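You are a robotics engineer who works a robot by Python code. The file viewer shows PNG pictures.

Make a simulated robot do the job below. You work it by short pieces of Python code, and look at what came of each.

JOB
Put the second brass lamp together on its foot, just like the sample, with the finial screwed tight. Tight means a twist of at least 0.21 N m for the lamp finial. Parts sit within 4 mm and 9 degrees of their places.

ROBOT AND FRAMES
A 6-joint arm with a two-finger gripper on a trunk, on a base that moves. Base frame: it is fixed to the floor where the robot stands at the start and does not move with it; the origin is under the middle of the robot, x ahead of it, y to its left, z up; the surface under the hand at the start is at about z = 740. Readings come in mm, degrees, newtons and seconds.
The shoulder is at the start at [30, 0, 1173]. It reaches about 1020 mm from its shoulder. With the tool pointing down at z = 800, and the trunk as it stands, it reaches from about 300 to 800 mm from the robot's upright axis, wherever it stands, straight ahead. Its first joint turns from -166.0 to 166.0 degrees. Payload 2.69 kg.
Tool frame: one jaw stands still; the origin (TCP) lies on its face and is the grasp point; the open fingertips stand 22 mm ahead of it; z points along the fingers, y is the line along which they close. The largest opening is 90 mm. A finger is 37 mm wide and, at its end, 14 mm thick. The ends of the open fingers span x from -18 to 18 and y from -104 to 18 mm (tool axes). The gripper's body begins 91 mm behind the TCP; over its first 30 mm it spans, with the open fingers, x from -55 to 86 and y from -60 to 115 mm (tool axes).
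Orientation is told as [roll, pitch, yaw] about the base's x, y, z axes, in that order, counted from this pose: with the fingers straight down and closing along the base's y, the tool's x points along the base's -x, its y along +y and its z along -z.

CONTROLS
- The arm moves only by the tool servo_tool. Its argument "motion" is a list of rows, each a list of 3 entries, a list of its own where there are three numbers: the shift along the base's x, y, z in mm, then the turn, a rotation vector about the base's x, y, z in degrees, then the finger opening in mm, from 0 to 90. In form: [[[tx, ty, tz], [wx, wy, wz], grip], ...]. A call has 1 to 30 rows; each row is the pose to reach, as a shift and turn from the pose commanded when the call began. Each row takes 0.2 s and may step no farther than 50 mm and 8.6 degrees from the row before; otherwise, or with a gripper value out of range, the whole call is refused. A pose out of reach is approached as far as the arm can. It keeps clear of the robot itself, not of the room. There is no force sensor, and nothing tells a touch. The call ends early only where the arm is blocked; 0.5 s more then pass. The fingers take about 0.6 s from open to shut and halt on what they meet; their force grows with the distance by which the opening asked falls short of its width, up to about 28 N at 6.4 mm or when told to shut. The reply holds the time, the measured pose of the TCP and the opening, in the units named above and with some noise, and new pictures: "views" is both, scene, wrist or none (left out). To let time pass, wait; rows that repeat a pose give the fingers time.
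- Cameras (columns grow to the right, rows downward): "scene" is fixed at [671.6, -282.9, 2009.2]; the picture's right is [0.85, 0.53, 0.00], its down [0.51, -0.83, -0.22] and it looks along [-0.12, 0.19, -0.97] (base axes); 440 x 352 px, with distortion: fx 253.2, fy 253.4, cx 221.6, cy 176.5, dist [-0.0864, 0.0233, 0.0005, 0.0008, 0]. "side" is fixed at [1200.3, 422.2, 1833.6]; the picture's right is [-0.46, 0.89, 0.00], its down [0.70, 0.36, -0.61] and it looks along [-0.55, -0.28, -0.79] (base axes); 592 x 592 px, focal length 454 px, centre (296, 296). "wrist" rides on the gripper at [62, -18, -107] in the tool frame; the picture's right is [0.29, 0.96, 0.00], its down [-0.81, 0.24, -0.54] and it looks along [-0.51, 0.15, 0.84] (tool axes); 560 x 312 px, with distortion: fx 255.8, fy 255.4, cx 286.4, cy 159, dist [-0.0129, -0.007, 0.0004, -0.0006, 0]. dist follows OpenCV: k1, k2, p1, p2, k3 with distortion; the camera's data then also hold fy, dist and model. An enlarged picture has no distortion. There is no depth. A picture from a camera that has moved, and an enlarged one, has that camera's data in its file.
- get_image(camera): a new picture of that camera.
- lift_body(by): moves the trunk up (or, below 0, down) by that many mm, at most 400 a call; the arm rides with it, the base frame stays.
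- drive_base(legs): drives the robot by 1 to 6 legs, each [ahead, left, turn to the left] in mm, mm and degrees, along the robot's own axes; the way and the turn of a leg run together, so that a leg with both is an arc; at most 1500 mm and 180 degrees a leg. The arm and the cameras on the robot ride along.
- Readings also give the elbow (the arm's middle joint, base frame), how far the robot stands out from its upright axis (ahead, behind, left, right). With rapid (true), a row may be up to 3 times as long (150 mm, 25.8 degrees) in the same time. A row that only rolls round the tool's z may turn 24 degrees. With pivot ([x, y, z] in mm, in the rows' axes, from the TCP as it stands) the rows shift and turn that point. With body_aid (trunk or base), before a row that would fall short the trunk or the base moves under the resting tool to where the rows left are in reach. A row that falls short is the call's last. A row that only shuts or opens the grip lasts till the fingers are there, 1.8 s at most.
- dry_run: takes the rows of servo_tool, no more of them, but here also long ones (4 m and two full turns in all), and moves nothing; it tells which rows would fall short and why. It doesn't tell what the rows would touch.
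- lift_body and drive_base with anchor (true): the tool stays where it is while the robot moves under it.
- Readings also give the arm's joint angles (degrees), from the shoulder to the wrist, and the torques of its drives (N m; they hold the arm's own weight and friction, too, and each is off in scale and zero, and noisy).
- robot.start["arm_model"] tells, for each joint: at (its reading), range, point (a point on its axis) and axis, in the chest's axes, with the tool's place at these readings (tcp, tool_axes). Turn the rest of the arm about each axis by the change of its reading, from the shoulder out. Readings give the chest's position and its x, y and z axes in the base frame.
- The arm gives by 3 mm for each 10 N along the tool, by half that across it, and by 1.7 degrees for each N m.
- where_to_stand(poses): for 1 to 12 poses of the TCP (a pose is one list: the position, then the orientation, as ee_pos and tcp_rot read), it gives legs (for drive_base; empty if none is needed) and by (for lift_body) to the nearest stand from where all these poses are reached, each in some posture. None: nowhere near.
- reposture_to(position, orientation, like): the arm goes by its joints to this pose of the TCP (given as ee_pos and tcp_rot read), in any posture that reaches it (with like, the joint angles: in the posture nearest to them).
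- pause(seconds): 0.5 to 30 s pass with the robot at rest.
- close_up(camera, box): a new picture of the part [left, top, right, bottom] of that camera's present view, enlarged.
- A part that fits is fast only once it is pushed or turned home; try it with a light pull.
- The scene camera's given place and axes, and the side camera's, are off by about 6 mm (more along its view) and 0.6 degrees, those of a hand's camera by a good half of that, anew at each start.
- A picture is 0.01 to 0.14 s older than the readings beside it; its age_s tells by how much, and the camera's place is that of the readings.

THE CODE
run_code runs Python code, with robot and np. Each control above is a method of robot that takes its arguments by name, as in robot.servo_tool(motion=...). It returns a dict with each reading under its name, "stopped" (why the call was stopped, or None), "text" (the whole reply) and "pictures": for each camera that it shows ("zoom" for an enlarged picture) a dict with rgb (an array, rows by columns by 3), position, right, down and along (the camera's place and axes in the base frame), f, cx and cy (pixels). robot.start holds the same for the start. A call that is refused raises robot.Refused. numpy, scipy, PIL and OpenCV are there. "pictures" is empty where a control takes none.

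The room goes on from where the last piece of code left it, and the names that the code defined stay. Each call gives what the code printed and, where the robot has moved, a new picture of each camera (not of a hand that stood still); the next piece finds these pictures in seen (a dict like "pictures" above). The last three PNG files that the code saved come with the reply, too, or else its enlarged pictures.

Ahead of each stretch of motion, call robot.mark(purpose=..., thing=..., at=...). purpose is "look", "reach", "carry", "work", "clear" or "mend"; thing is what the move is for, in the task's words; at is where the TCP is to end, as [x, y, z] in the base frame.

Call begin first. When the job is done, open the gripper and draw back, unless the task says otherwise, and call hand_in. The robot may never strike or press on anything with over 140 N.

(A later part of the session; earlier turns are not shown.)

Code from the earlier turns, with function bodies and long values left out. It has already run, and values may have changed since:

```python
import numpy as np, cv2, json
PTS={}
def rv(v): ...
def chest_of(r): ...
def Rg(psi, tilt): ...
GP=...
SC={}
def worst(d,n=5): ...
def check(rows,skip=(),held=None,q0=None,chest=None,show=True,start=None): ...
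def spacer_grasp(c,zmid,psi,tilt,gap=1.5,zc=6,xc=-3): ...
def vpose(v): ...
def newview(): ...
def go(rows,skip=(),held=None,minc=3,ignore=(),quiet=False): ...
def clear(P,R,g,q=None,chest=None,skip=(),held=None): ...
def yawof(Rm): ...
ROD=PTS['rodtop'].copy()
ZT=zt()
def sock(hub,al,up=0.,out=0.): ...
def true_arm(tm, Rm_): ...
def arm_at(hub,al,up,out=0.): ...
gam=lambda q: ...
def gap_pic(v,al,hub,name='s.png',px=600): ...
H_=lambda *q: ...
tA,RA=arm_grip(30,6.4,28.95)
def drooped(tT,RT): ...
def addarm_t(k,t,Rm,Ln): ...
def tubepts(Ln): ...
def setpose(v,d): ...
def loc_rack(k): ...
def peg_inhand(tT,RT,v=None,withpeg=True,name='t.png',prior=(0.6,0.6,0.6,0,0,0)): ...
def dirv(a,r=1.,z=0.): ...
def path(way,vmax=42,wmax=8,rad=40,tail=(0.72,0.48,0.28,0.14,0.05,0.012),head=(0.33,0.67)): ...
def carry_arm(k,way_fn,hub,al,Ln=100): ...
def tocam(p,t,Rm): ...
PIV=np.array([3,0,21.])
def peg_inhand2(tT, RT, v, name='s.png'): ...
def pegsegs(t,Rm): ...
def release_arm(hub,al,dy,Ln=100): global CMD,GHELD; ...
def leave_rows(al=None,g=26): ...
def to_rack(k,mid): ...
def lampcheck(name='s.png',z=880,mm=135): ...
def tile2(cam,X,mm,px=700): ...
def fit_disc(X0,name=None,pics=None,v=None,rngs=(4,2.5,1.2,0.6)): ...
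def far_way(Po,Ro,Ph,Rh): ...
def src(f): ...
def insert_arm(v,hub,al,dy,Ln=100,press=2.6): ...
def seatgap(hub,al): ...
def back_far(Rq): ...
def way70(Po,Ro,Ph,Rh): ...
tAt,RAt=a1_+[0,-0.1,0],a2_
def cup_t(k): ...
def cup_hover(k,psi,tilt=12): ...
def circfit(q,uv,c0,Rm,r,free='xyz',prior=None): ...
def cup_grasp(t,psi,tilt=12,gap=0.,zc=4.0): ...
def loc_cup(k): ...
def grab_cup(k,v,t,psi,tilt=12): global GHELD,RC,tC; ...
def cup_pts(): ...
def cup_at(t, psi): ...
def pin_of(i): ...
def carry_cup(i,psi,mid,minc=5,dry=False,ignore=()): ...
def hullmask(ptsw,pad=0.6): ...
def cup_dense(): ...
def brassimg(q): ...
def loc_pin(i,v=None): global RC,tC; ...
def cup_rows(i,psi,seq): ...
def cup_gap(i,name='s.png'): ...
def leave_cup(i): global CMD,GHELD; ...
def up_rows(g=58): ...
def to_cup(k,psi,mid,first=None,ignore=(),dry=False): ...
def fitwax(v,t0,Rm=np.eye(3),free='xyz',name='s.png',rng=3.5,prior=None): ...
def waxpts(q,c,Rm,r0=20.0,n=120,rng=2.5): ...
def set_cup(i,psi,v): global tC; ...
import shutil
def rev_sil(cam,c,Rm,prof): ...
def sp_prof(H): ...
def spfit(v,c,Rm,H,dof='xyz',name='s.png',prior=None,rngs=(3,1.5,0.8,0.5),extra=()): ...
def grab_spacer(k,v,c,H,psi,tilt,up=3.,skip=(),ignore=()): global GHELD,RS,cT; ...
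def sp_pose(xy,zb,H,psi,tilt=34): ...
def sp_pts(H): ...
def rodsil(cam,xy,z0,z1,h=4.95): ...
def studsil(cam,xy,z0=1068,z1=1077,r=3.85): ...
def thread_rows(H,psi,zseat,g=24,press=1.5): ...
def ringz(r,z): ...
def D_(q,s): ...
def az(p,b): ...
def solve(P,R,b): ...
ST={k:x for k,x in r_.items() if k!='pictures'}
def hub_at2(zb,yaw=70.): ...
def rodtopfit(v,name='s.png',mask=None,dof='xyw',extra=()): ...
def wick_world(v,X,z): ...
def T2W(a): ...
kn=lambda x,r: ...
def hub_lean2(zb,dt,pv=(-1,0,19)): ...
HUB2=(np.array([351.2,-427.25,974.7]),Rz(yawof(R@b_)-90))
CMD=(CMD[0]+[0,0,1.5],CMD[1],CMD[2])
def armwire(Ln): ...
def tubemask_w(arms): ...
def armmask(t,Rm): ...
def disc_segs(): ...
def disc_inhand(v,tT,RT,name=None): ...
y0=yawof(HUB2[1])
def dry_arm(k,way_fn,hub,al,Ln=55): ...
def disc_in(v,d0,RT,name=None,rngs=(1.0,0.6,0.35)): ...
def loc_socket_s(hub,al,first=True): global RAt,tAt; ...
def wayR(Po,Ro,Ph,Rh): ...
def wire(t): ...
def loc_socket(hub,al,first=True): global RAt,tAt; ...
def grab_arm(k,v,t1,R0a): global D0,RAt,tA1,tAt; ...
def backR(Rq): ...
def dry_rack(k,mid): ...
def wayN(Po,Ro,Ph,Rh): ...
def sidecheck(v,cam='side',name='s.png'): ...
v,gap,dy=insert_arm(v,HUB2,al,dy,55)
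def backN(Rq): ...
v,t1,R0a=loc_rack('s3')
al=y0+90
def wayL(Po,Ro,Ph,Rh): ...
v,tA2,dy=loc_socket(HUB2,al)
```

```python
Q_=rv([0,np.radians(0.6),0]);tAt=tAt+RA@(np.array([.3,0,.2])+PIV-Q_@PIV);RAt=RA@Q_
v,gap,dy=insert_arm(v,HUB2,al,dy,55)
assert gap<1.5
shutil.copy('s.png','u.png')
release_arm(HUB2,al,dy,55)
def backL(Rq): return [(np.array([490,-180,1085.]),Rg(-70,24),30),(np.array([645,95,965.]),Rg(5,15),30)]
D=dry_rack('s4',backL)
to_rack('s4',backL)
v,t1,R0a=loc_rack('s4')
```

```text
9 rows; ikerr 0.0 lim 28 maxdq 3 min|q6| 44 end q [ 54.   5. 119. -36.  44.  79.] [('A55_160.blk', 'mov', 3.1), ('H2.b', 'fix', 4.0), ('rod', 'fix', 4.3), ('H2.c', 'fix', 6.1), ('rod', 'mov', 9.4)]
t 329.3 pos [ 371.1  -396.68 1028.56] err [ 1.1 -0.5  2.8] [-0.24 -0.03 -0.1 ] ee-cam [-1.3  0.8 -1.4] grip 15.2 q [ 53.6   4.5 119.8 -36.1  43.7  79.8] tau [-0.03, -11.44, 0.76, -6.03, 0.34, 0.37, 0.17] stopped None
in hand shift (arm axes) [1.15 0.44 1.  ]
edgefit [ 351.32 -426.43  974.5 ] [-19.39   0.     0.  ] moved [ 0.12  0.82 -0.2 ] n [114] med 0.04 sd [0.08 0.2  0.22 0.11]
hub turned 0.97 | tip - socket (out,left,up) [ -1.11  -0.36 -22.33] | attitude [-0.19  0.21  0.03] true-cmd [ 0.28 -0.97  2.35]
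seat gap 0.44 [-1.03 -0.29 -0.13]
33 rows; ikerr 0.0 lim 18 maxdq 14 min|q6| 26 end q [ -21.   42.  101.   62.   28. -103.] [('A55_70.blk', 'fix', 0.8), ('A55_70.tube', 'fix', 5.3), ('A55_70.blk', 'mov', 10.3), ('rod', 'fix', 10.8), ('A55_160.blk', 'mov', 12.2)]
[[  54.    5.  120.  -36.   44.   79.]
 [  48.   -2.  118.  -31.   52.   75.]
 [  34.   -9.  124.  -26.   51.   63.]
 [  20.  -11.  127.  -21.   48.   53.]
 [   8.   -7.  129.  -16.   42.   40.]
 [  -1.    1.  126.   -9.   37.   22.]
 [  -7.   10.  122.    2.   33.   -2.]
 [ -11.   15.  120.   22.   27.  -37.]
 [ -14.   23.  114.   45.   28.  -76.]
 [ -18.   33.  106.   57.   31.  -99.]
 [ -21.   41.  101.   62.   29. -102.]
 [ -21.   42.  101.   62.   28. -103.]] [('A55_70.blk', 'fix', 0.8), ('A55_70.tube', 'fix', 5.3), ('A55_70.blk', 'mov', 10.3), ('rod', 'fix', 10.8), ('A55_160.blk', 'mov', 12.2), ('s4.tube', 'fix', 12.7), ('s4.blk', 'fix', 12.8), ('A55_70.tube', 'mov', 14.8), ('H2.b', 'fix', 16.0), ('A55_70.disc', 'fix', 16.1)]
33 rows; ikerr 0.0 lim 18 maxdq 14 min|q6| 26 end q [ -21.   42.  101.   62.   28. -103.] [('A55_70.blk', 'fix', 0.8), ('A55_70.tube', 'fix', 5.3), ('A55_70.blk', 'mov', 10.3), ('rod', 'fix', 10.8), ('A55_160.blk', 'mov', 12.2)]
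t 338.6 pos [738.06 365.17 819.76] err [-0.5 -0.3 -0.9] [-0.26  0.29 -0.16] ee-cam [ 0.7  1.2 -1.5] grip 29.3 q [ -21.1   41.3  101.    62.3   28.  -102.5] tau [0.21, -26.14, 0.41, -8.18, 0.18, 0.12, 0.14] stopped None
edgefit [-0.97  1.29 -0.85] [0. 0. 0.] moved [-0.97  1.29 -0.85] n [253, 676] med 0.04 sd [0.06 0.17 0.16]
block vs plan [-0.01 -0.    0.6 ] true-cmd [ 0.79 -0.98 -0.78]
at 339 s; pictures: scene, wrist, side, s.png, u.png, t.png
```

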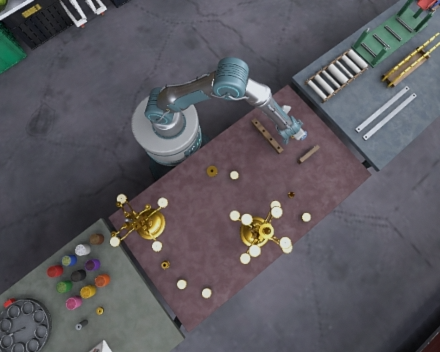

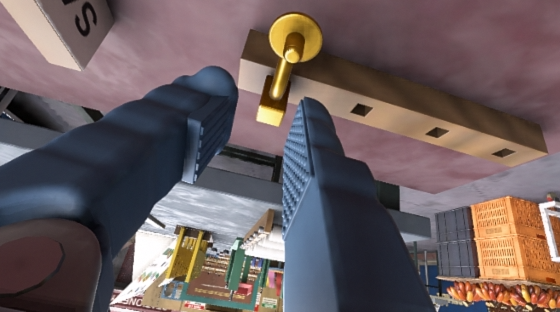

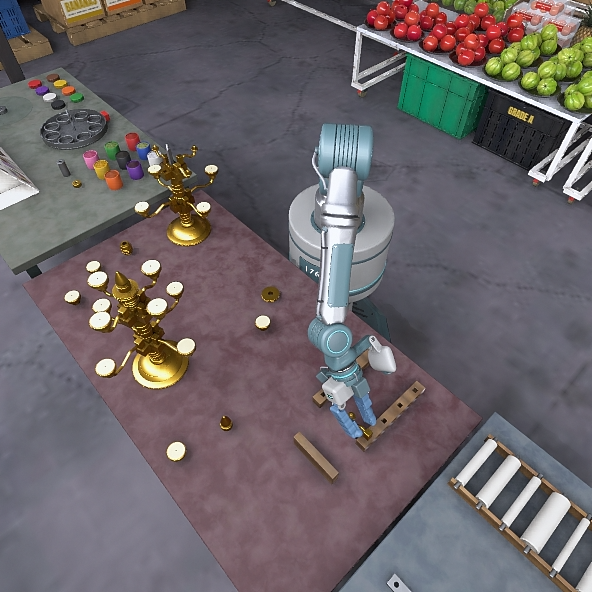

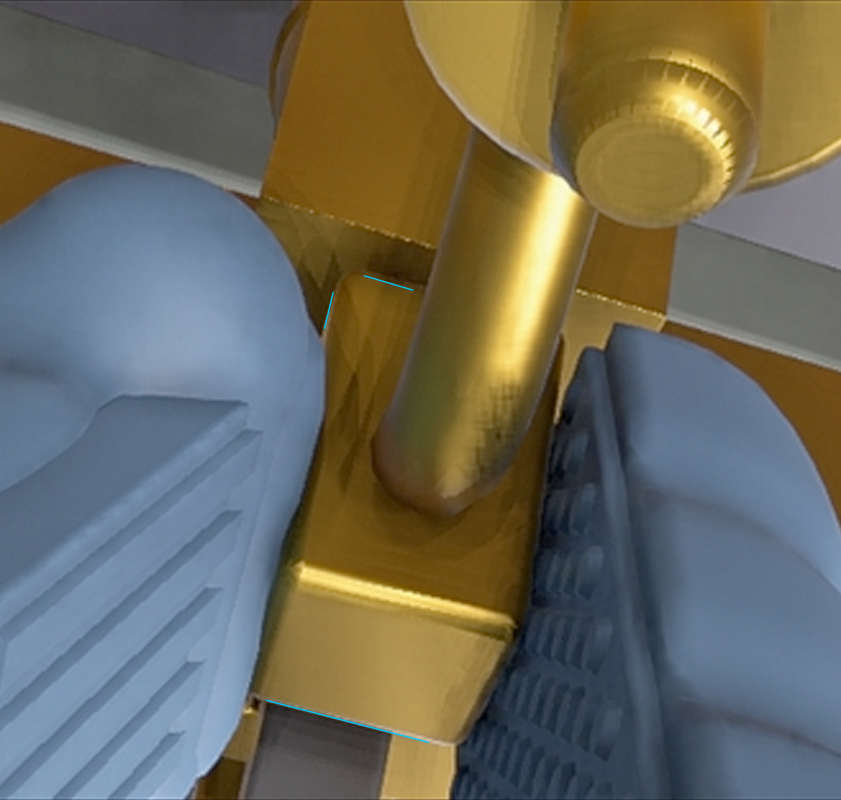

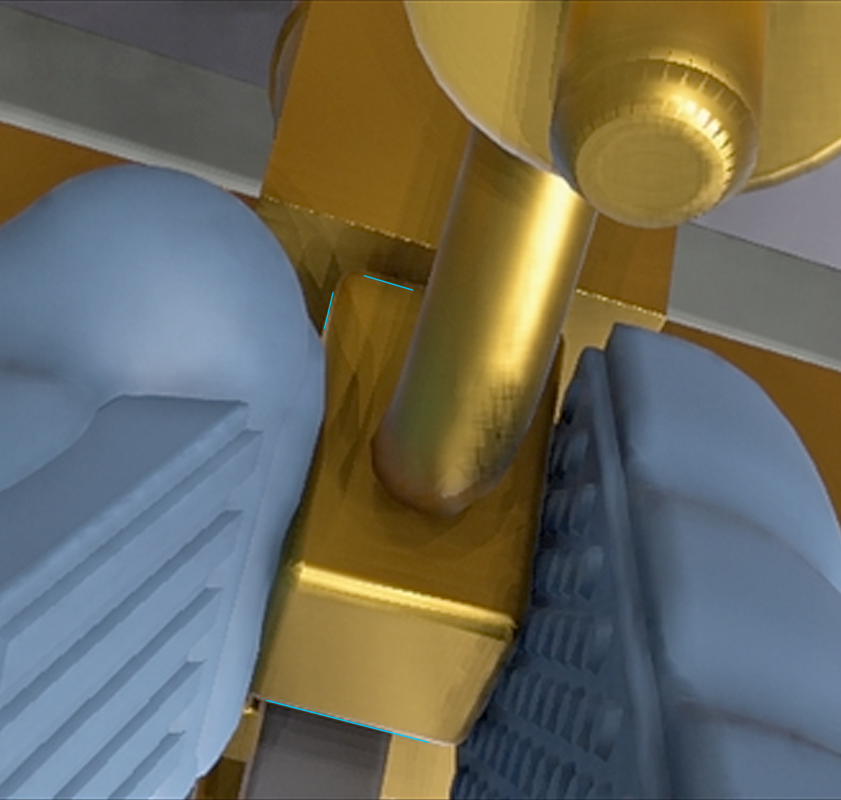

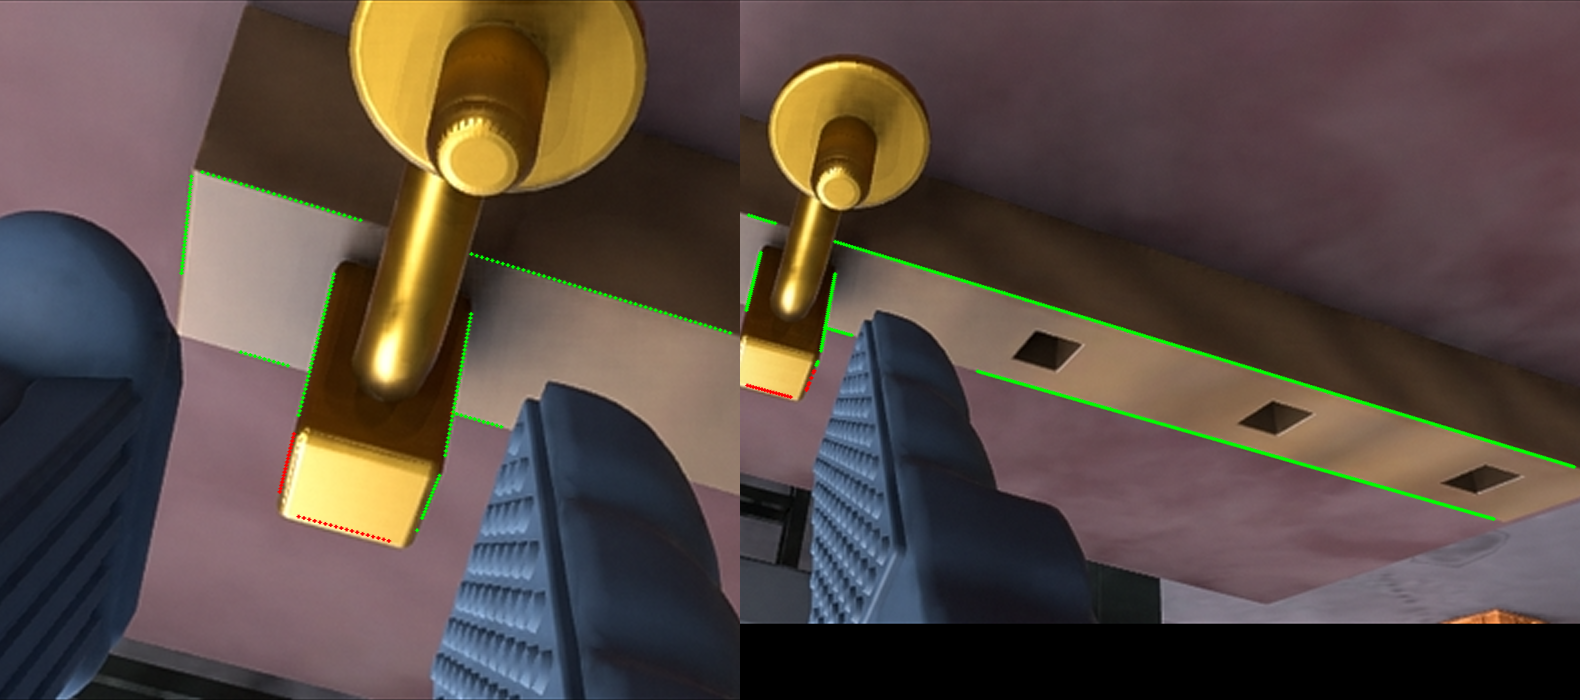

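```python
v=grab_arm('s4',v,t1,R0a);assert 14<ST['gripper_width']<16.5
al=y0
def wayF(Po,Ro,Ph,Rh):
    return [(Po+[-22,-25,100],Rg(55,24),4),(np.array([615,100,1000.]),Rg(-15,17),4),(np.array([520,-110,1080.]),Rg(-90,22),4),(np.array([470,-290,1105.]),Rg(-160,28),4),(Ph+dirv(al,58,42)+dirv(al+90,26),Rg(-196,30),4)]
dry_arm('s4',wayF,HUB2,al)
```

```text
7 rows; ikerr 0.0 lim 46 maxdq 1 min|q6| 27 end q [ -22.   46.   98.   64.   27. -104.] [('racks', 'fix', 0.8), ('racks', 'mov', 4.1), ('s4.tube', 'fix', 4.3), ('s4.tube', 'mov', 4.6), ('s4.disc', 'fix', 17.7)]
t 340.8 pos [749.06 383.27 793.48] err [ 0.6  2.3 -1.2] [-0.12 -0.1   0.3 ] ee-cam [-2.4 -0.7 -1.1] grip 15.3 q [ -22.3   45.4   97.8   64.4   27.  -104.3] tau [-0.39, -27.04, 0.59, -7.67, 0.23, 0.21, 0.17] stopped None
edgefit [-1.18  1.36 -0.96] [0. 0. 0.] moved [-1.18  1.36 -0.96] n [154, 566] med 0.04 sd [0.07 0.17 0.13]
block vs plan [-0.29 -0.1  -0.01] true-cmd [ 0.6   0.58 -0.75]
in hand (arm axes) [ 0.59 -0.39  0.69]
disc [55.12 -0.98 26.67]
47 rows; ikerr 0.0 lim 9 maxdq 15 min|q6| 27 end q [ 59.  33.  73. -18.  98. 143.] [('racks', 'held', -11.7), ('racks', 'fix', 1.3), ('racks', 'mov', 5.5), ('table', 'held', 6.2), ('rod', 'fix', 6.4)]
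[[ -22.   45.   98.   64.   27. -104.]
 [ -23.   45.   95.   52.   28.  -92.]
 [ -23.   41.   96.   45.   29.  -81.]
 [ -24.   28.  102.   22.   30.  -43.]
 [ -21.   17.  113.    7.   28.  -12.]
 [ -16.    9.  120.   -6.   33.   17.]
 [ -10.    2.  124.  -13.   40.   39.]
 [  -5.   -3.  125.  -19.   47.   60.]
 [   2.   -5.  124.  -23.   55.   76.]
 [  10.   -5.  120.  -24.   63.   90.]
 [  19.   -1.  114.  -25.   71.  103.]
 [  27.    6.  106.  -25.   79.  116.]
 [  36.   14.   95.  -23.   87.  127.]
 [  47.   27.   76.  -20.   98.  136.]
 [  57.   36.   65.  -18.  103.  143.]
 [  58.   33.   73.  -18.   98.  143.]] [('racks', 'held', -11.7), ('racks', 'fix', 1.3), ('racks', 'mov', 5.5), ('table', 'held', 6.2), ('rod', 'fix', 6.4), ('H2.a', 'held', 10.5), ('rod', 'mov', 11.6), ('H2.c', 'held', 13.0), ('H2.b', 'held', 16.7), ('rod', 'held', 18.9), ('A55_-110.blk', 'held', 20.8), ('A55_70.blk', 'held', 21.1)]
at 341 s; pictures: scene, wrist, side, t.png
```

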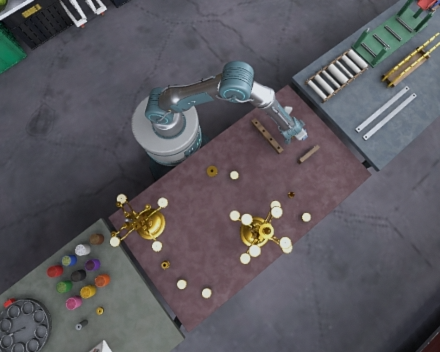

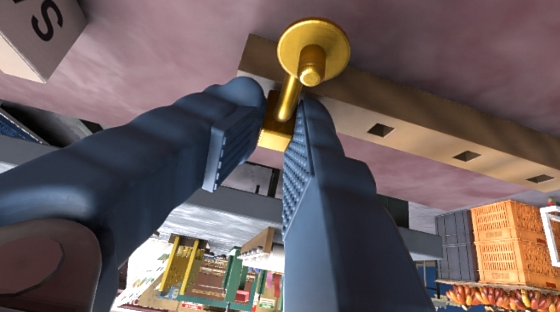

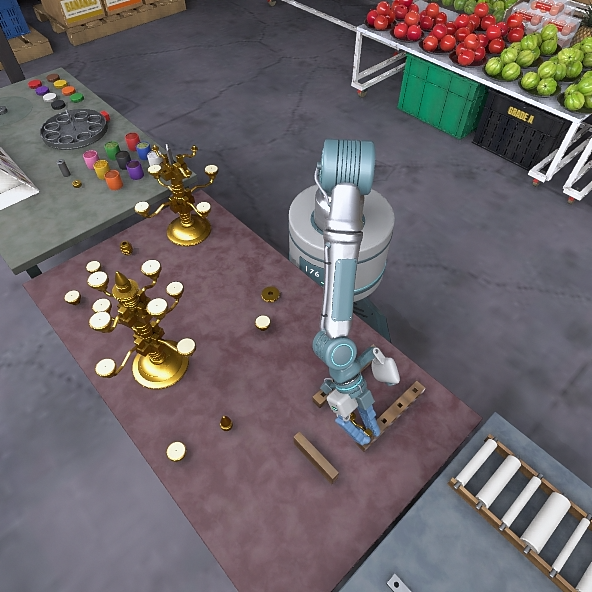

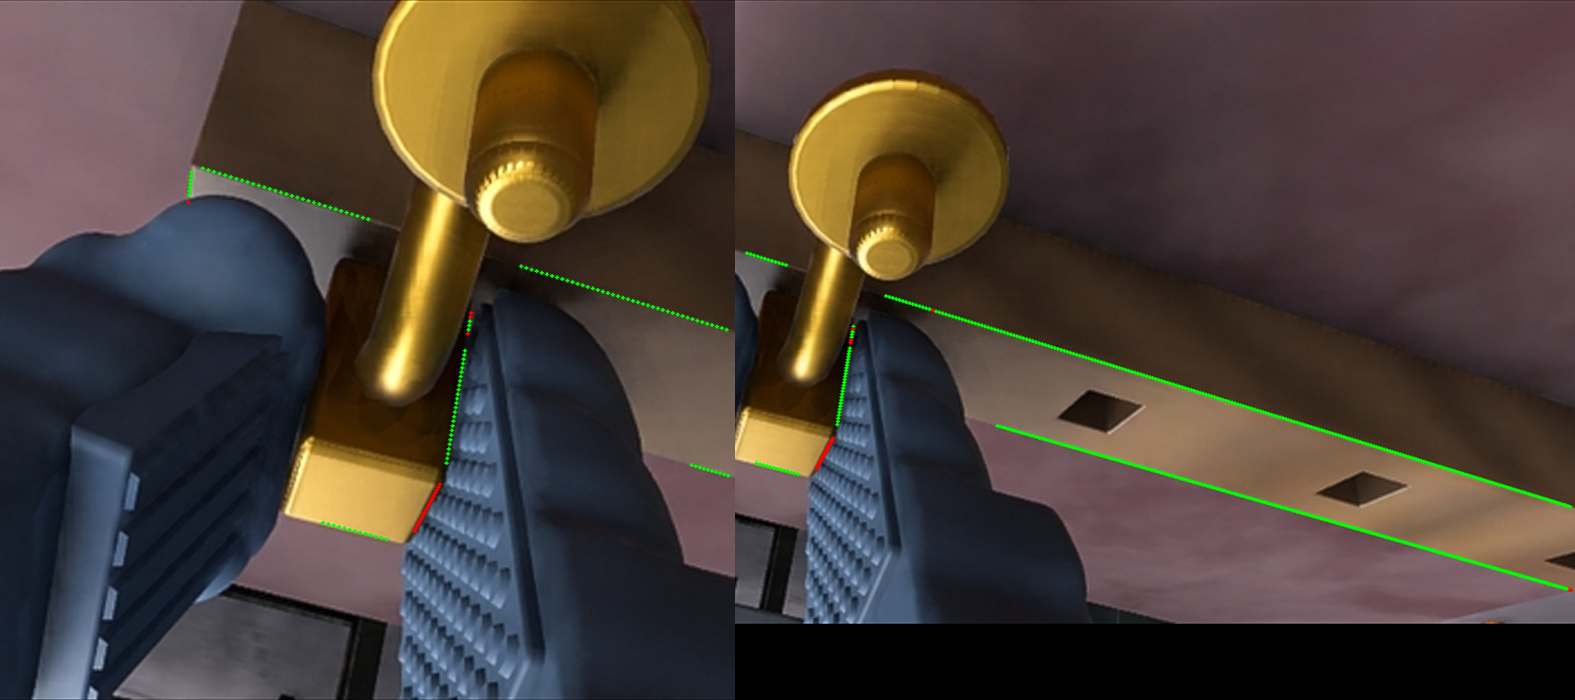

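```python
carry_arm('s4',wayF,HUB2,al,55)
v,tA2,dy=loc_socket(HUB2,al)
sidecheck(v,'side','u.png')
```

```text
47 rows; ikerr 0.0 lim 9 maxdq 15 min|q6| 27 end q [ 59.  33.  73. -18.  98. 143.] [('racks', 'held', -11.7), ('racks', 'fix', 1.3), ('racks', 'mov', 5.5), ('table', 'held', 6.2), ('rod', 'fix', 6.4)]
t 351.7 pos [ 384.32 -447.9  1057.75] err [ 0.3 -0.4 -0.7] [-0.13  0.14 -0.19] ee-cam [ 0.9  0.5 -0.2] grip 15.3 q [ 58.2  32.1  74.7 -18.2  97.3 143.8] tau [0.63, -25.57, 0.63, -10.81, -0.71, 0.64, 0.17] stopped None
in hand shift (arm axes) [1.94 0.34 1.56]
disc moved in hand [ 0.27  0.21 -0.12] block [0.02 0.17 0.26]
edgefit [ 351.81 -426.92  973.93] [-18.78   0.     0.  ] moved [ 0.61  0.33 -0.77] n [218] med 0.06 sd [0.12 0.06 0.16 0.11]
hub turned 1.59 | tip - socket (out,left,up) [ 4.19 -1.21  9.48] | attitude [-0.17  0.15 -1.85] true-cmd [ 0.14 -0.44 -0.06]
at 352 s; pictures: scene, wrist, side, s.png, t.png, u.png
```

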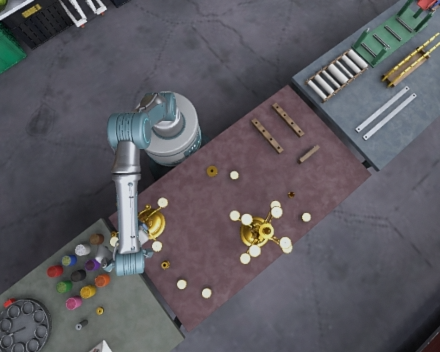

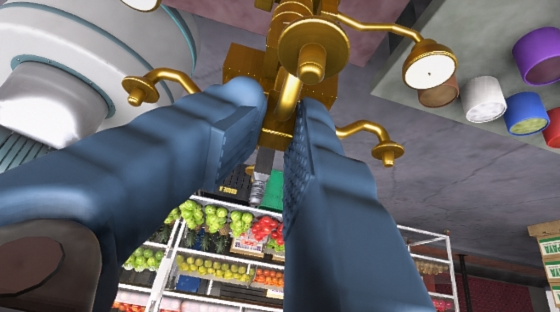

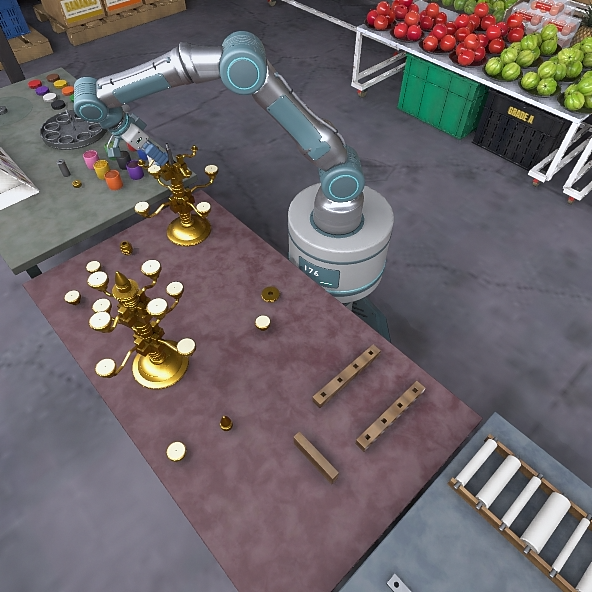

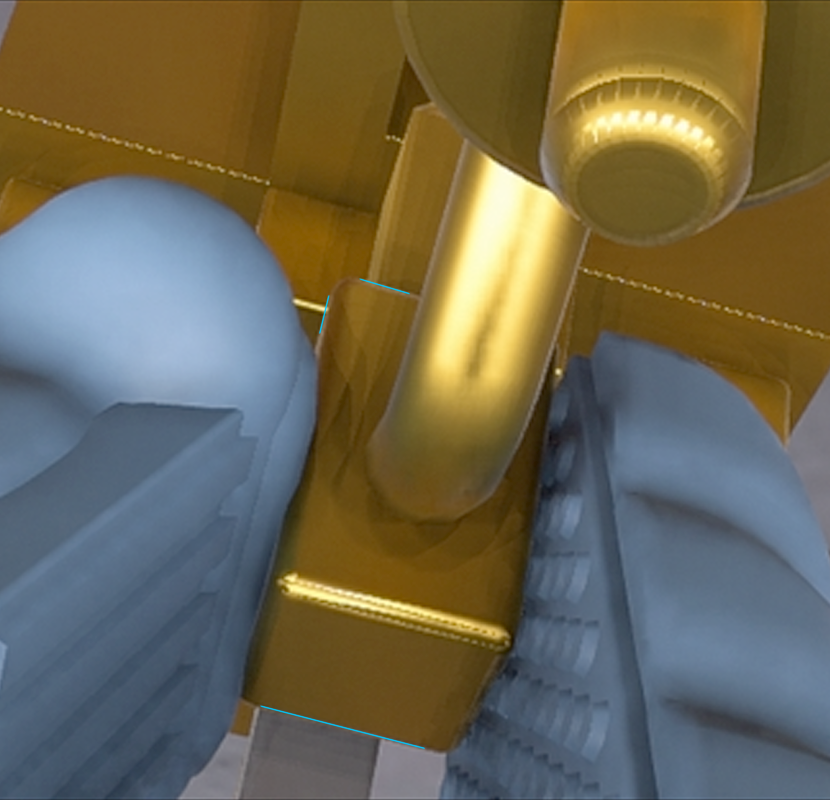

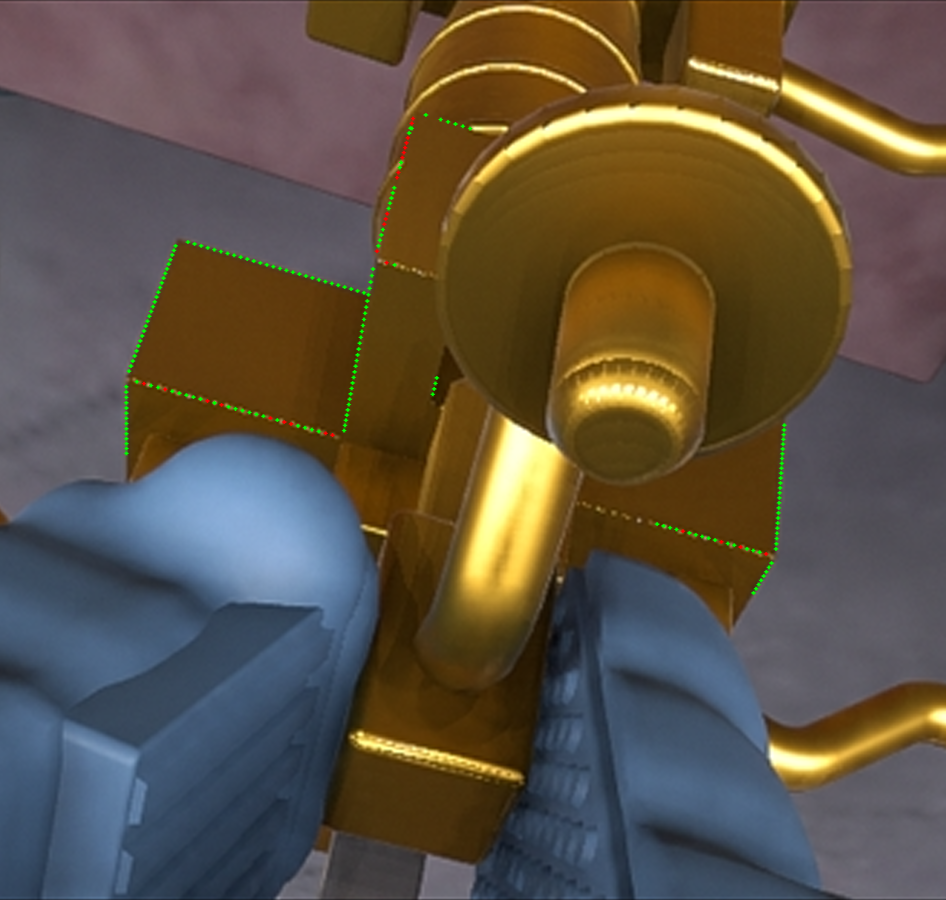

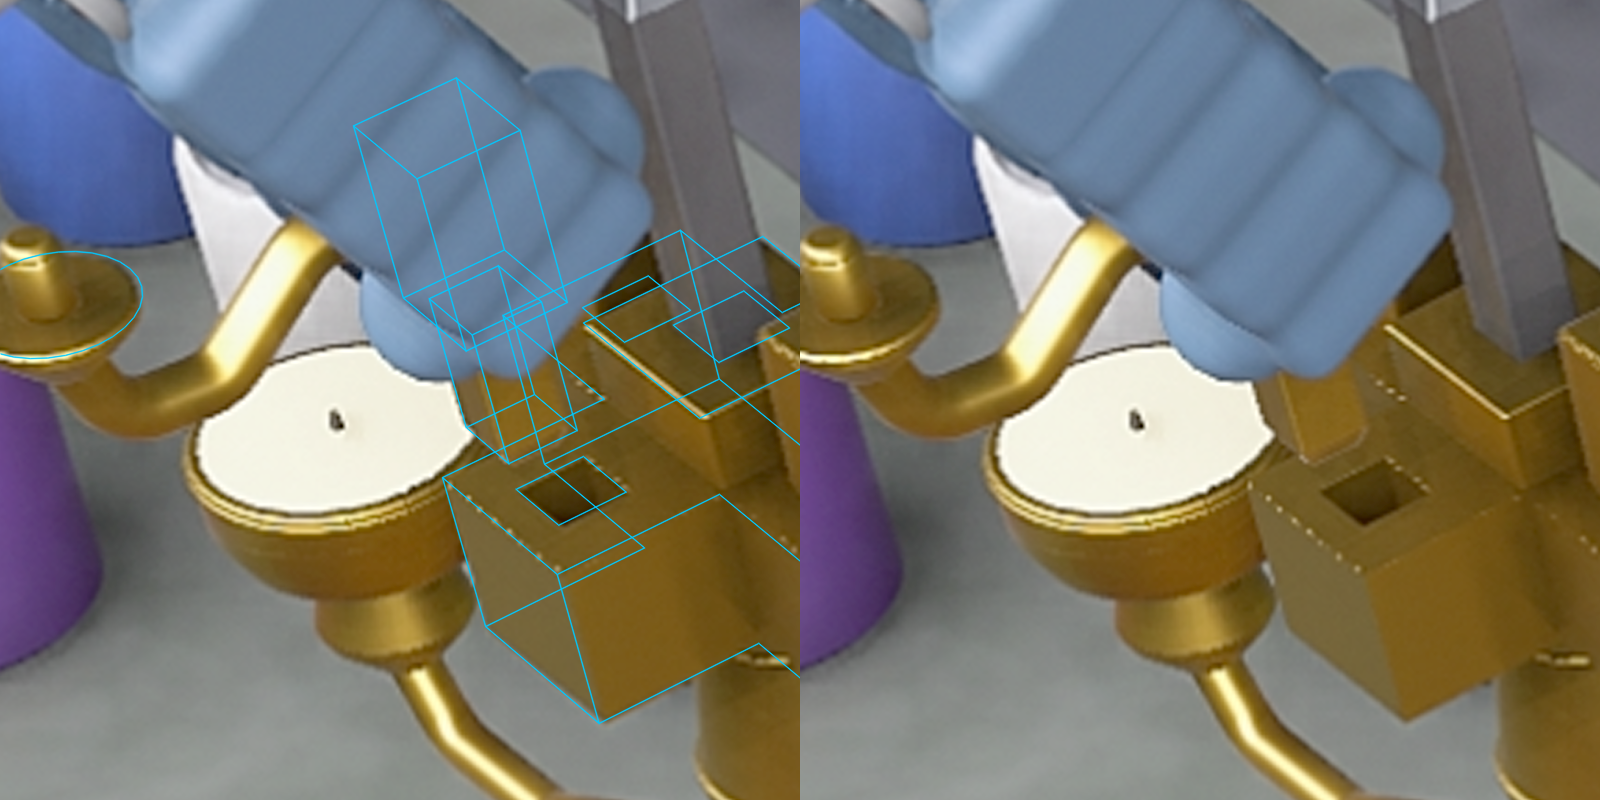

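```python
tAt=tAt+RA@np.array([.3,0,.2])
v,gap,dy=insert_arm(v,HUB2,al,dy,55)
b=ST['robot x, y, heading'];ch=chest_of(ST)
for k in('c7','c6','c5','c3'):
    a=az(PTS[k],b);print(k,'az %.0f r %.0f'%(a,np.hypot(*(PTS[k][:2]-b[:2]))))
    for tl,dp in((12,0),(12,-30),(12,30),(20,0),(25,0),(25,-25),(25,25),(30,0)):
        P,R=cup_grasp(cup_t(k),a+dp,tl);q1_,e1=solve(P,R,b);q2_,e2=solve(P+[0,0,90],R,b)
        print('  ',tl,dp,np.round(q1_),'%.0f %.0f'%(e1,e2),round(q2_[2]),worst({x:y for x,y in clear(P,R,58,q1_,ch,skip=[k]).items() if x[0]!='table'},2))
```

```text
9 rows; ikerr 0.0 lim 18 maxdq 2 min|q6| 93 end q [ 58.  33.  78. -19.  93. 143.] [('A55_-110.blk', 'fix', -0.9), ('A55_70.blk', 'mov', 0.7), ('H2.a', 'fix', 1.5), ('rod', 'fix', 3.2), ('H2.c', 'fix', 3.4)]
t 354.2 pos [ 381.5  -444.27 1026.11] err [1.1 1.1 2.2] [-0.12 -0.21  0.03] ee-cam [-2.8 -0.5  0.6] grip 15.3 q [ 58.3  32.   79.7 -18.5  91.9 143.7] tau [-0.34, -21.87, 0.53, -6.34, 0.09, 0.88, 0.21] stopped None
in hand shift (arm axes) [2.29 0.16 1.7 ]
edgefit [ 351.96 -426.7   974.62] [-18.86   0.     0.  ] moved [ 0.76  0.55 -0.08] n [133] med 0.03 sd [0.18 0.07 0.19 0.08]
hub turned 1.51 | tip - socket (out,left,up) [ -1.03  -0.05 -22.13] | attitude [ 0.02 -0.17  0.06] true-cmd [-1.07  0.31  2.58]
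seat gap 0.68 [-1.1  -0.06  0.07]
c7 az -51 r 798
   12 0 [51. 65. 54.  0. 49. -0.] 0 0 53 [('c6', 'fix', 54.7), ('spA', 'mov', 56.3)]
   12 -30 [49. 69. 46. -8. 55. 35.] 0 0 44 [('spA', 'mov', 40.9), ('A55_70.disc', 'fore', 57.7)]
   12 30 [ 53.  64.  56.   8.  50. -37.] 0 0 54 [('A55_70.pin', 'fore', 48.3), ('A55_70.disc', 'fore', 51.1)]
   20 0 [51. 60. 66.  0. 34. -0.] 0 0 65 [('spA', 'mov', 51.5), ('spA', 'cam', 53.6)]
   25 0 [51. 58. 72.  0. 25. -0.] 0 0 71 [('cup2', 'wrist', 39.1), ('spA', 'cam', 46.4)]
   25 -25 [ 48.  61.  66. -21.  33.  44.] 0 0 65 [('spA', 'mov', 37.4), ('c6', 'fix', 59.7)]
   25 25 [ 55.  58.  71.  24.  31. -47.] 0 0 71 [('cup2', 'wrist', 14.0), ('cup2', 'fore', 32.0)]
   30 0 [51. 56. 77.  0. 17. -0.] 0 0 77 [('cup2', 'wrist', 19.9), ('cup2', 'fore', 38.4)]
c6 az -44 r 859
   12 0 [44. 92. -2. -0. 78.  0.] 4 9 20 [('cup3', 'fore', 22.3), ('c7', 'mov', 43.8)]
   12 -30 [42. 81. 20. -6. 69. 33.] 23 27 20 [('c7', 'mov', 44.8), ('sample.L4', 'wrist', 76.7)]
   12 30 [ 46.  84.  15.   7.  72. -33.] 0 4 -2 [('cup3', 'fore', 48.4), ('A55_70.disc', 'fore', 53.9)]
   20 0 [44. 71. 43. -0. 46.  0.] 0 0 41 [('c7', 'mov', 41.7), ('sample.L4', 'mount', 47.3)]
   25 0 [44. 67. 52. -0. 36.  0.] 0 0 51 [('c7', 'mov', 39.7), ('sample.L4', 'mount', 43.5)]
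   25 -25 [ 40.  72.  42. -16.  45.  38.] 0 0 41 [('sample.L4', 'wrist', 39.8), ('c7', 'mov', 43.7)]
   25 25 [ 47.  68.  51.  18.  40. -40.] 0 0 50 [('c7', 'cam', 47.3), ('c7', 'mov', 53.3)]
   30 0 [44. 65. 59. -0. 26.  0.] 0 0 59 [('c7', 'mov', 37.9), ('sample.L4', 'mount', 41.7)]
c5 az -3 r 856
   12 0 [ 1. 78. 27. -0. 63.  2.] 0 0 21 [('fin', 'cam', 48.8), ('sample.U2', 'fore', 50.5)]
   12 -30 [-0. 81. 20. -7. 69. 35.] 13 17 20 [('fin', 'cam', 48.9), ('sample.L2', 'fore', 58.0)]
   12 30 [  3.  76.  32.   7.  63. -33.] 0 0 28 [('sample.U2', 'fore', 26.9), ('sample.L2', 'fore', 42.5)]
   20 0 [ 1. 68. 48. -1. 44.  2.] 0 0 47 [('fin', 'cam', 33.2), ('sample.L2', 'cam', 47.9)]
   25 0 [ 1. 65. 56. -1. 34.  2.] 0 0 55 [('fin', 'cam', 23.4), ('sample.L2', 'wrist', 31.8)]
   25 -25 [ -2.  70.  47. -18.  43.  41.] 0 0 46 [('fin', 'cam', 21.9), ('sample.L2', 'fore', 73.6)]
   25 25 [  5.  65.  56.  18.  38. -40.] 0 0 55 [('sample.L2', 'wrist', 6.2), ('sample.U2', 'fore', 10.9)]
   30 0 [ 1. 63. 63. -2. 24.  3.] 0 0 62 [('fin', 'cam', 14.3), ('sample.L2', 'wrist', 14.5)]
c3 az -6 r 446
   12 0 [  3.  28. 136.  -7.   4.  10.] 0 0 135 [('cap', 'mov', 63.9), ('cap', 'fix', 87.6)]
   12 -30 [ -0.  29. 133. -40.  11.  75.] 0 0 131 [('cap', 'mov', 39.9), ('cap', 'fix', 102.1)]
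   12 30 [  7.  28. 137.  50.   8. -81.] 0 0 135 [('cap', 'fix', 73.4), ('cap', 'mov', 84.0)]
   20 0 [  2.  28. 141.   6.  -9.  -3.] 0 0 140 [('cap', 'mov', 62.8), ('cap', 'cam', 75.0)]
   25 0 [  2.  28. 144.   4. -17.  -1.] 0 0 143 [('cap', 'mov', 61.4), ('cap', 'cam', 64.9)]
   25 -25 [  -5.   29.  140. -126.   17.  160.] 0 0 140 [('cap', 'mov', 42.5), ('cap', 'cam', 80.2)]
   25 25 [  10.   28.  144.  139.   19. -168.] 0 0 143 [('cap', 'cam', 64.9), ('cap', 'fix', 72.3)]
   30 0 [  2.  29. 147.   4. -26.  -0.] 0 0 147 [('cap', 'cam', 54.4), ('cap', 'mov', 59.2)]
at 354 s; pictures: scene, wrist, side, s.png, t.png
```

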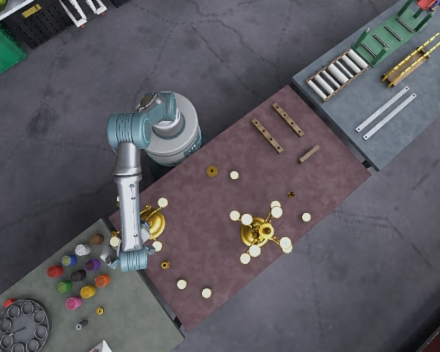

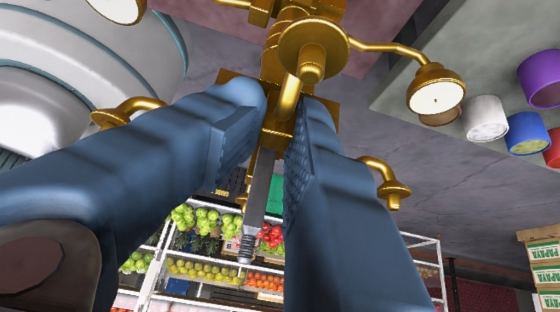

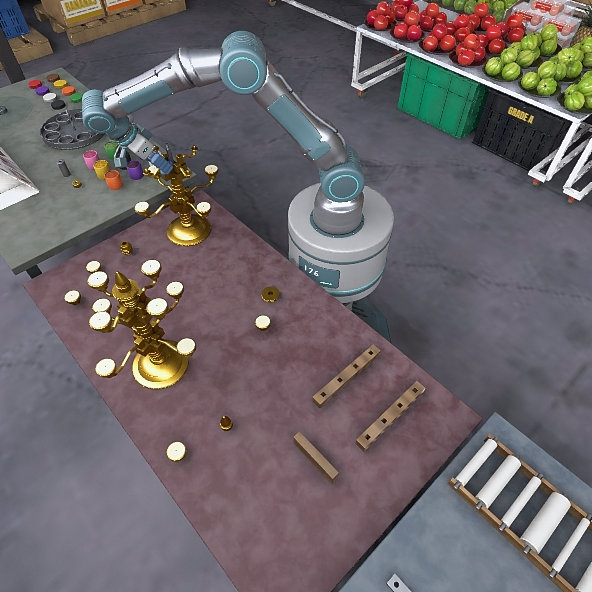

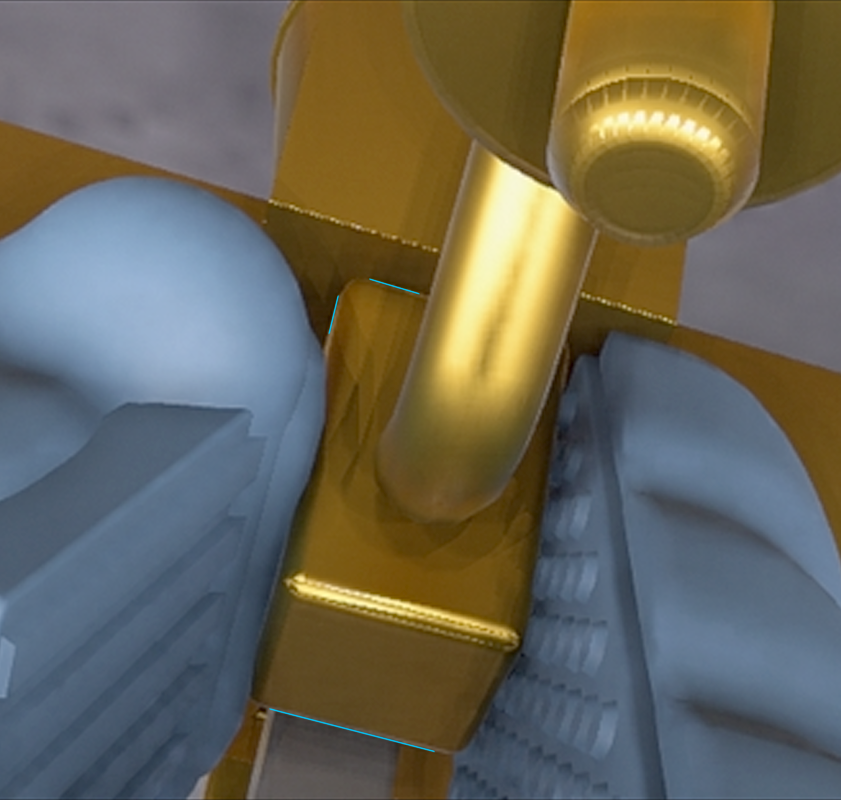

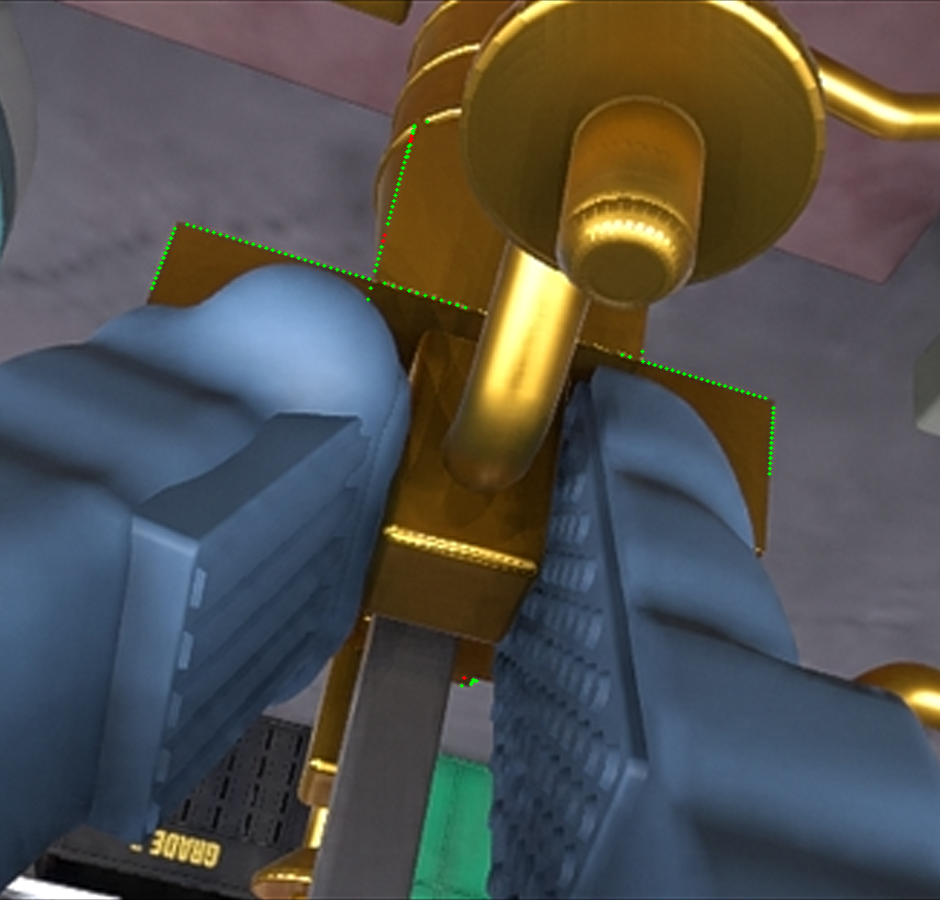

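```python
HA=42.
print(PTS['spA'],HUB2[0]);y2h=y0+dy
for psi in (-185,-155,-125,-95,-65):
    P,R=spacer_grasp(PTS['spA'],ZT+24.5,psi,30,gap=0.5,zc=6.5,xc=3);q1_,e1=solve(P,R,b)
    print(psi,np.round(q1_),round(e1),worst(clear(P,R,50,q1_,ch,skip=['spA']),4))
SCb=dict(SC)
addarm_t('tmp',*sock(HUB2,al+dy),55)
print(GP['fix'][GP['fix'][:,2]>18][:, :2].min(0),GP['fix'][GP['fix'][:,2]>18][:, :2].max(0))
for tl in (25,30,36):
  for xc in (0,2,4,6):
    P,R=spacer_grasp(ROD,1010.7+24.5,y2h-135,tl,gap=-1.1,zc=6.5,xc=xc)
    D={x:y for x,y in clear(P,R,38).items() if x[0]!='rod'};print(tl,xc,worst(D,3))
SC.clear();SC.update(SCb)
```

```text
[ 527.87 -546.42  781.83] [ 351.2  -427.25  974.7 ]
-185 [ 52.  82.  22. -22.  97. 134.] 0 [('A55_70.disc', 'fore', 3.1), ('table', 'fix', 3.4), ('table', 'mov', 7.4), ('A55_70.pin', 'fore', 10.1)]
-155 [ 50.  67.  54. -31.  71. 119.] 0 [('table', 'fix', 3.4), ('table', 'mov', 7.4), ('c7', 'fix', 44.0), ('c7', 'cam', 46.6)]
-125 [ 49.  58.  74. -41.  48. 104.] 0 [('table', 'fix', 3.4), ('table', 'mov', 7.4), ('cup2', 'palm', 22.1), ('A100_-20.tube', 'mov', 31.9)]
-95 [ 51.  51.  89. -51.  27.  88.] 0 [('cup2', 'palm', -1.0), ('table', 'fix', 3.4), ('A100_-20.disc', 'palm', 5.8), ('table', 'mov', 7.4)]
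-65 [ 56.  47.  97. -40.   7.  48.] 0 [('cup2', 'palm', -15.6), ('cup2', 'fore', -8.4), ('cup2', 'wrist', -6.4), ('A100_-20.disc', 'palm', -1.5)]
[-18.5   0. ] [18.5 17. ]
25 0 [('tmp.blk', 'fix', -3.2), ('A55_70.blk', 'mov', -1.5), ('A55_-110.blk', 'fix', -0.4)]
25 2 [('tmp.blk', 'fix', -1.9), ('A55_-110.blk', 'fix', -1.0), ('A55_70.blk', 'mov', -0.2)]
25 4 [('tmp.blk', 'fix', -0.6), ('A55_-110.blk', 'fix', -0.3), ('A55_70.blk', 'mov', 1.0)]
25 6 [('A55_-110.blk', 'fix', -1.0), ('tmp.blk', 'fix', 0.7), ('A55_70.blk', 'mov', 2.3)]
30 0 [('tmp.blk', 'fix', -2.2), ('A55_70.blk', 'mov', -0.8), ('A55_-110.blk', 'fix', -0.5)]
30 2 [('tmp.blk', 'fix', -1.1), ('A55_-110.blk', 'fix', -0.1), ('A55_70.blk', 'mov', 0.3)]
30 4 [('A55_-110.blk', 'fix', -0.7), ('tmp.blk', 'fix', -0.1), ('A55_70.blk', 'mov', 1.7)]
30 6 [('A55_-110.blk', 'fix', 0.1), ('tmp.blk', 'fix', 0.9), ('A55_70.blk', 'mov', 2.9)]
36 0 [('tmp.blk', 'fix', -2.6), ('A55_70.blk', 'mov', -1.6), ('A55_-110.blk', 'fix', 0.1)]
36 2 [('tmp.blk', 'fix', -1.4), ('A55_70.blk', 'mov', -0.5), ('A55_-110.blk', 'fix', -0.4)]
36 4 [('tmp.blk', 'fix', -0.3), ('A55_-110.blk', 'fix', 0.3), ('A55_70.blk', 'mov', 0.7)]
36 6 [('A55_-110.blk', 'fix', -0.5), ('tmp.blk', 'fix', 0.8), ('A55_70.blk', 'mov', 1.9)]
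at 354 s; pictures: none, as the robot has not moved
```

```python
release_arm(HUB2,al,dy,55)
Pq,Rq=spacer_grasp(PTS['spA'],ZT+24.5,-152,30,gap=0.5,zc=6.5,xc=5)
Ph=Pq-48*Rq[:,2]+6*Rq[:,1]
way=leave_rows()+[(np.array([520,-490,1060.]),Rg(-178,24),40),(np.array([575,-535,930.]),Rg(-156,26),52),(Ph-40*Rq[:,2]+6*Rq[:,1],Rq,56),(Ph,Rq,56)]
rows=path(way,rad=55);Q,D,e=check(rows);print(Q[::2].round(),worst(D,16))
```

```text
17 rows; ikerr 0.0 lim 13 maxdq 7 min|q6| 74 end q [ 48.  64.  53. -30.  74. 116.] [('A55_-20.blk', 'fix', 1.1), ('A55_-20.tube', 'fix', 5.6), ('A55_-110.blk', 'fix', 6.4), ('A55_70.blk', 'mov', 8.8), ('rod', 'fix', 8.9)]
[[ 58.  32.  80. -19.  92. 144.]
 [ 57.  34.  71. -18.  99. 142.]
 [ 53.  39.  59. -19. 101. 136.]
 [ 50.  46.  52. -20.  97. 127.]
 [ 48.  52.  50. -22.  90. 119.]
 [ 47.  58.  49. -26.  83. 114.]
 [ 46.  64.  48. -29.  78. 114.]
 [ 47.  64.  52. -30.  75. 115.]
 [ 48.  64.  53. -30.  74. 116.]] [('A55_-20.blk', 'fix', 1.1), ('A55_-20.tube', 'fix', 5.6), ('A55_-110.blk', 'fix', 6.4), ('A55_70.blk', 'mov', 8.8), ('rod', 'fix', 8.9), ('A55_-20.blk', 'mov', 9.7), ('H2.a', 'fix', 12.5), ('A55_-20.tube', 'mov', 14.2), ('H2.c', 'fix', 14.7), ('A55_-20.pin', 'fix', 15.1), ('spA', 'fix', 15.5), ('A55_-110.tube', 'fix', 16.1), ('A55_-20.disc', 'fix', 16.9), ('rod', 'mov', 17.1), ('A55_70.tube', 'mov', 18.6), ('H2.a', 'mov', 20.4)]
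at 355 s; pictures: scene, wrist, side
```

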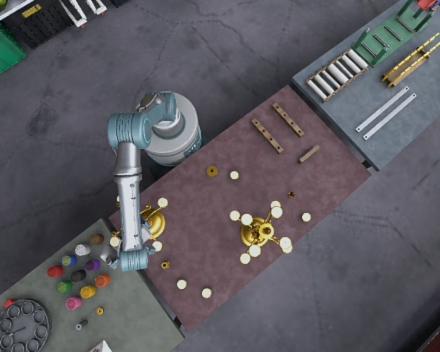

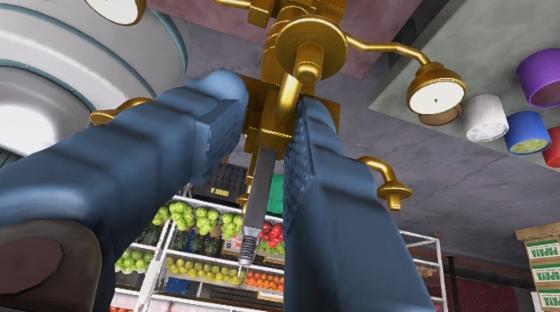

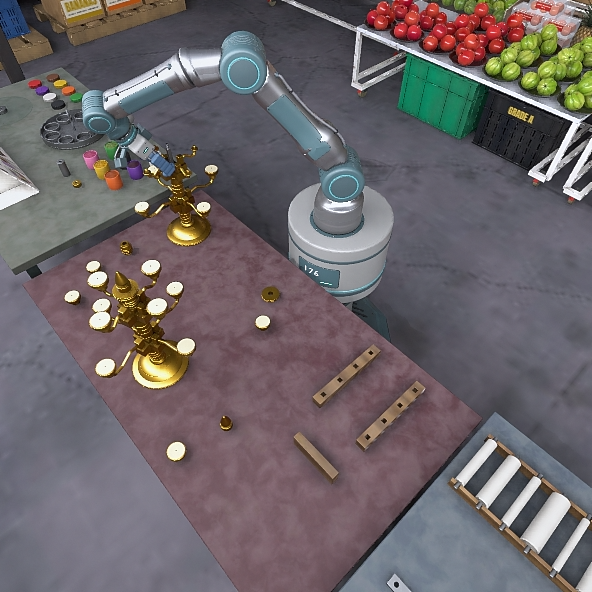

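```python
big=lambda D:{k:x for k,x in D.items() if k[1] not in('fix','mov','held')}
print(set(k[1] for k in D),worst(big(D),6))
assert min(big(D).values())>25
robot.mark(purpose='reach',thing='short spacer',at=[float(x) for x in Pq])
go(rows,ignore=[('A55_-20.blk','fix')],minc=4)
v=newview();cA,_=spfit(v,np.r_[PTS['spA'][:2],ZT+HA/2],np.eye(3),HA,rngs=(4,2.5,1.5,0.8,0.5));print(vpose(v)[0]-CMD[0])
```

```text
{'palm', 'mount', 'cam', 'fix', 'fore', 'wrist', 'mov'} [('cup2', 'palm', 60.0), ('rod', 'palm', 68.2), ('A55_-20.pin', 'cam', 70.2), ('A100_-20.disc', 'palm', 72.7), ('A55_-20.pin', 'palm', 74.1), ('A55_-20.disc', 'cam', 74.5)]
17 rows; ikerr 0.0 lim 13 maxdq 7 min|q6| 74 end q [ 48.  64.  53. -30.  74. 116.] [('A55_-20.blk', 'fix', 1.1), ('A55_-20.tube', 'fix', 5.6), ('A55_-110.blk', 'fix', 6.4), ('A55_70.blk', 'mov', 8.8), ('rod', 'fix', 8.9)]
t 358.8 pos [ 558.35 -556.04  811.12] err [-1.4  1.5 -2.9] [0.4  0.1  0.05] ee-cam [ 0.5 -0.1 -1.2] grip 55.6 q [ 47.5  63.3  54.6 -30.3  72.8 116.1] tau [0.97, -33.67, 0.44, -9.77, -0.93, 0.25, 0.14] stopped None
edgefit [ 528.45 -546.38  760.82] [0. 0. 0.] moved [0.58 0.04 0.02] n [234] med 0.05 sd [0.23 0.12 0.2 ]
[-1.18  1.48 -3.49]
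at 359 s; pictures: scene, wrist, side, s.png
```

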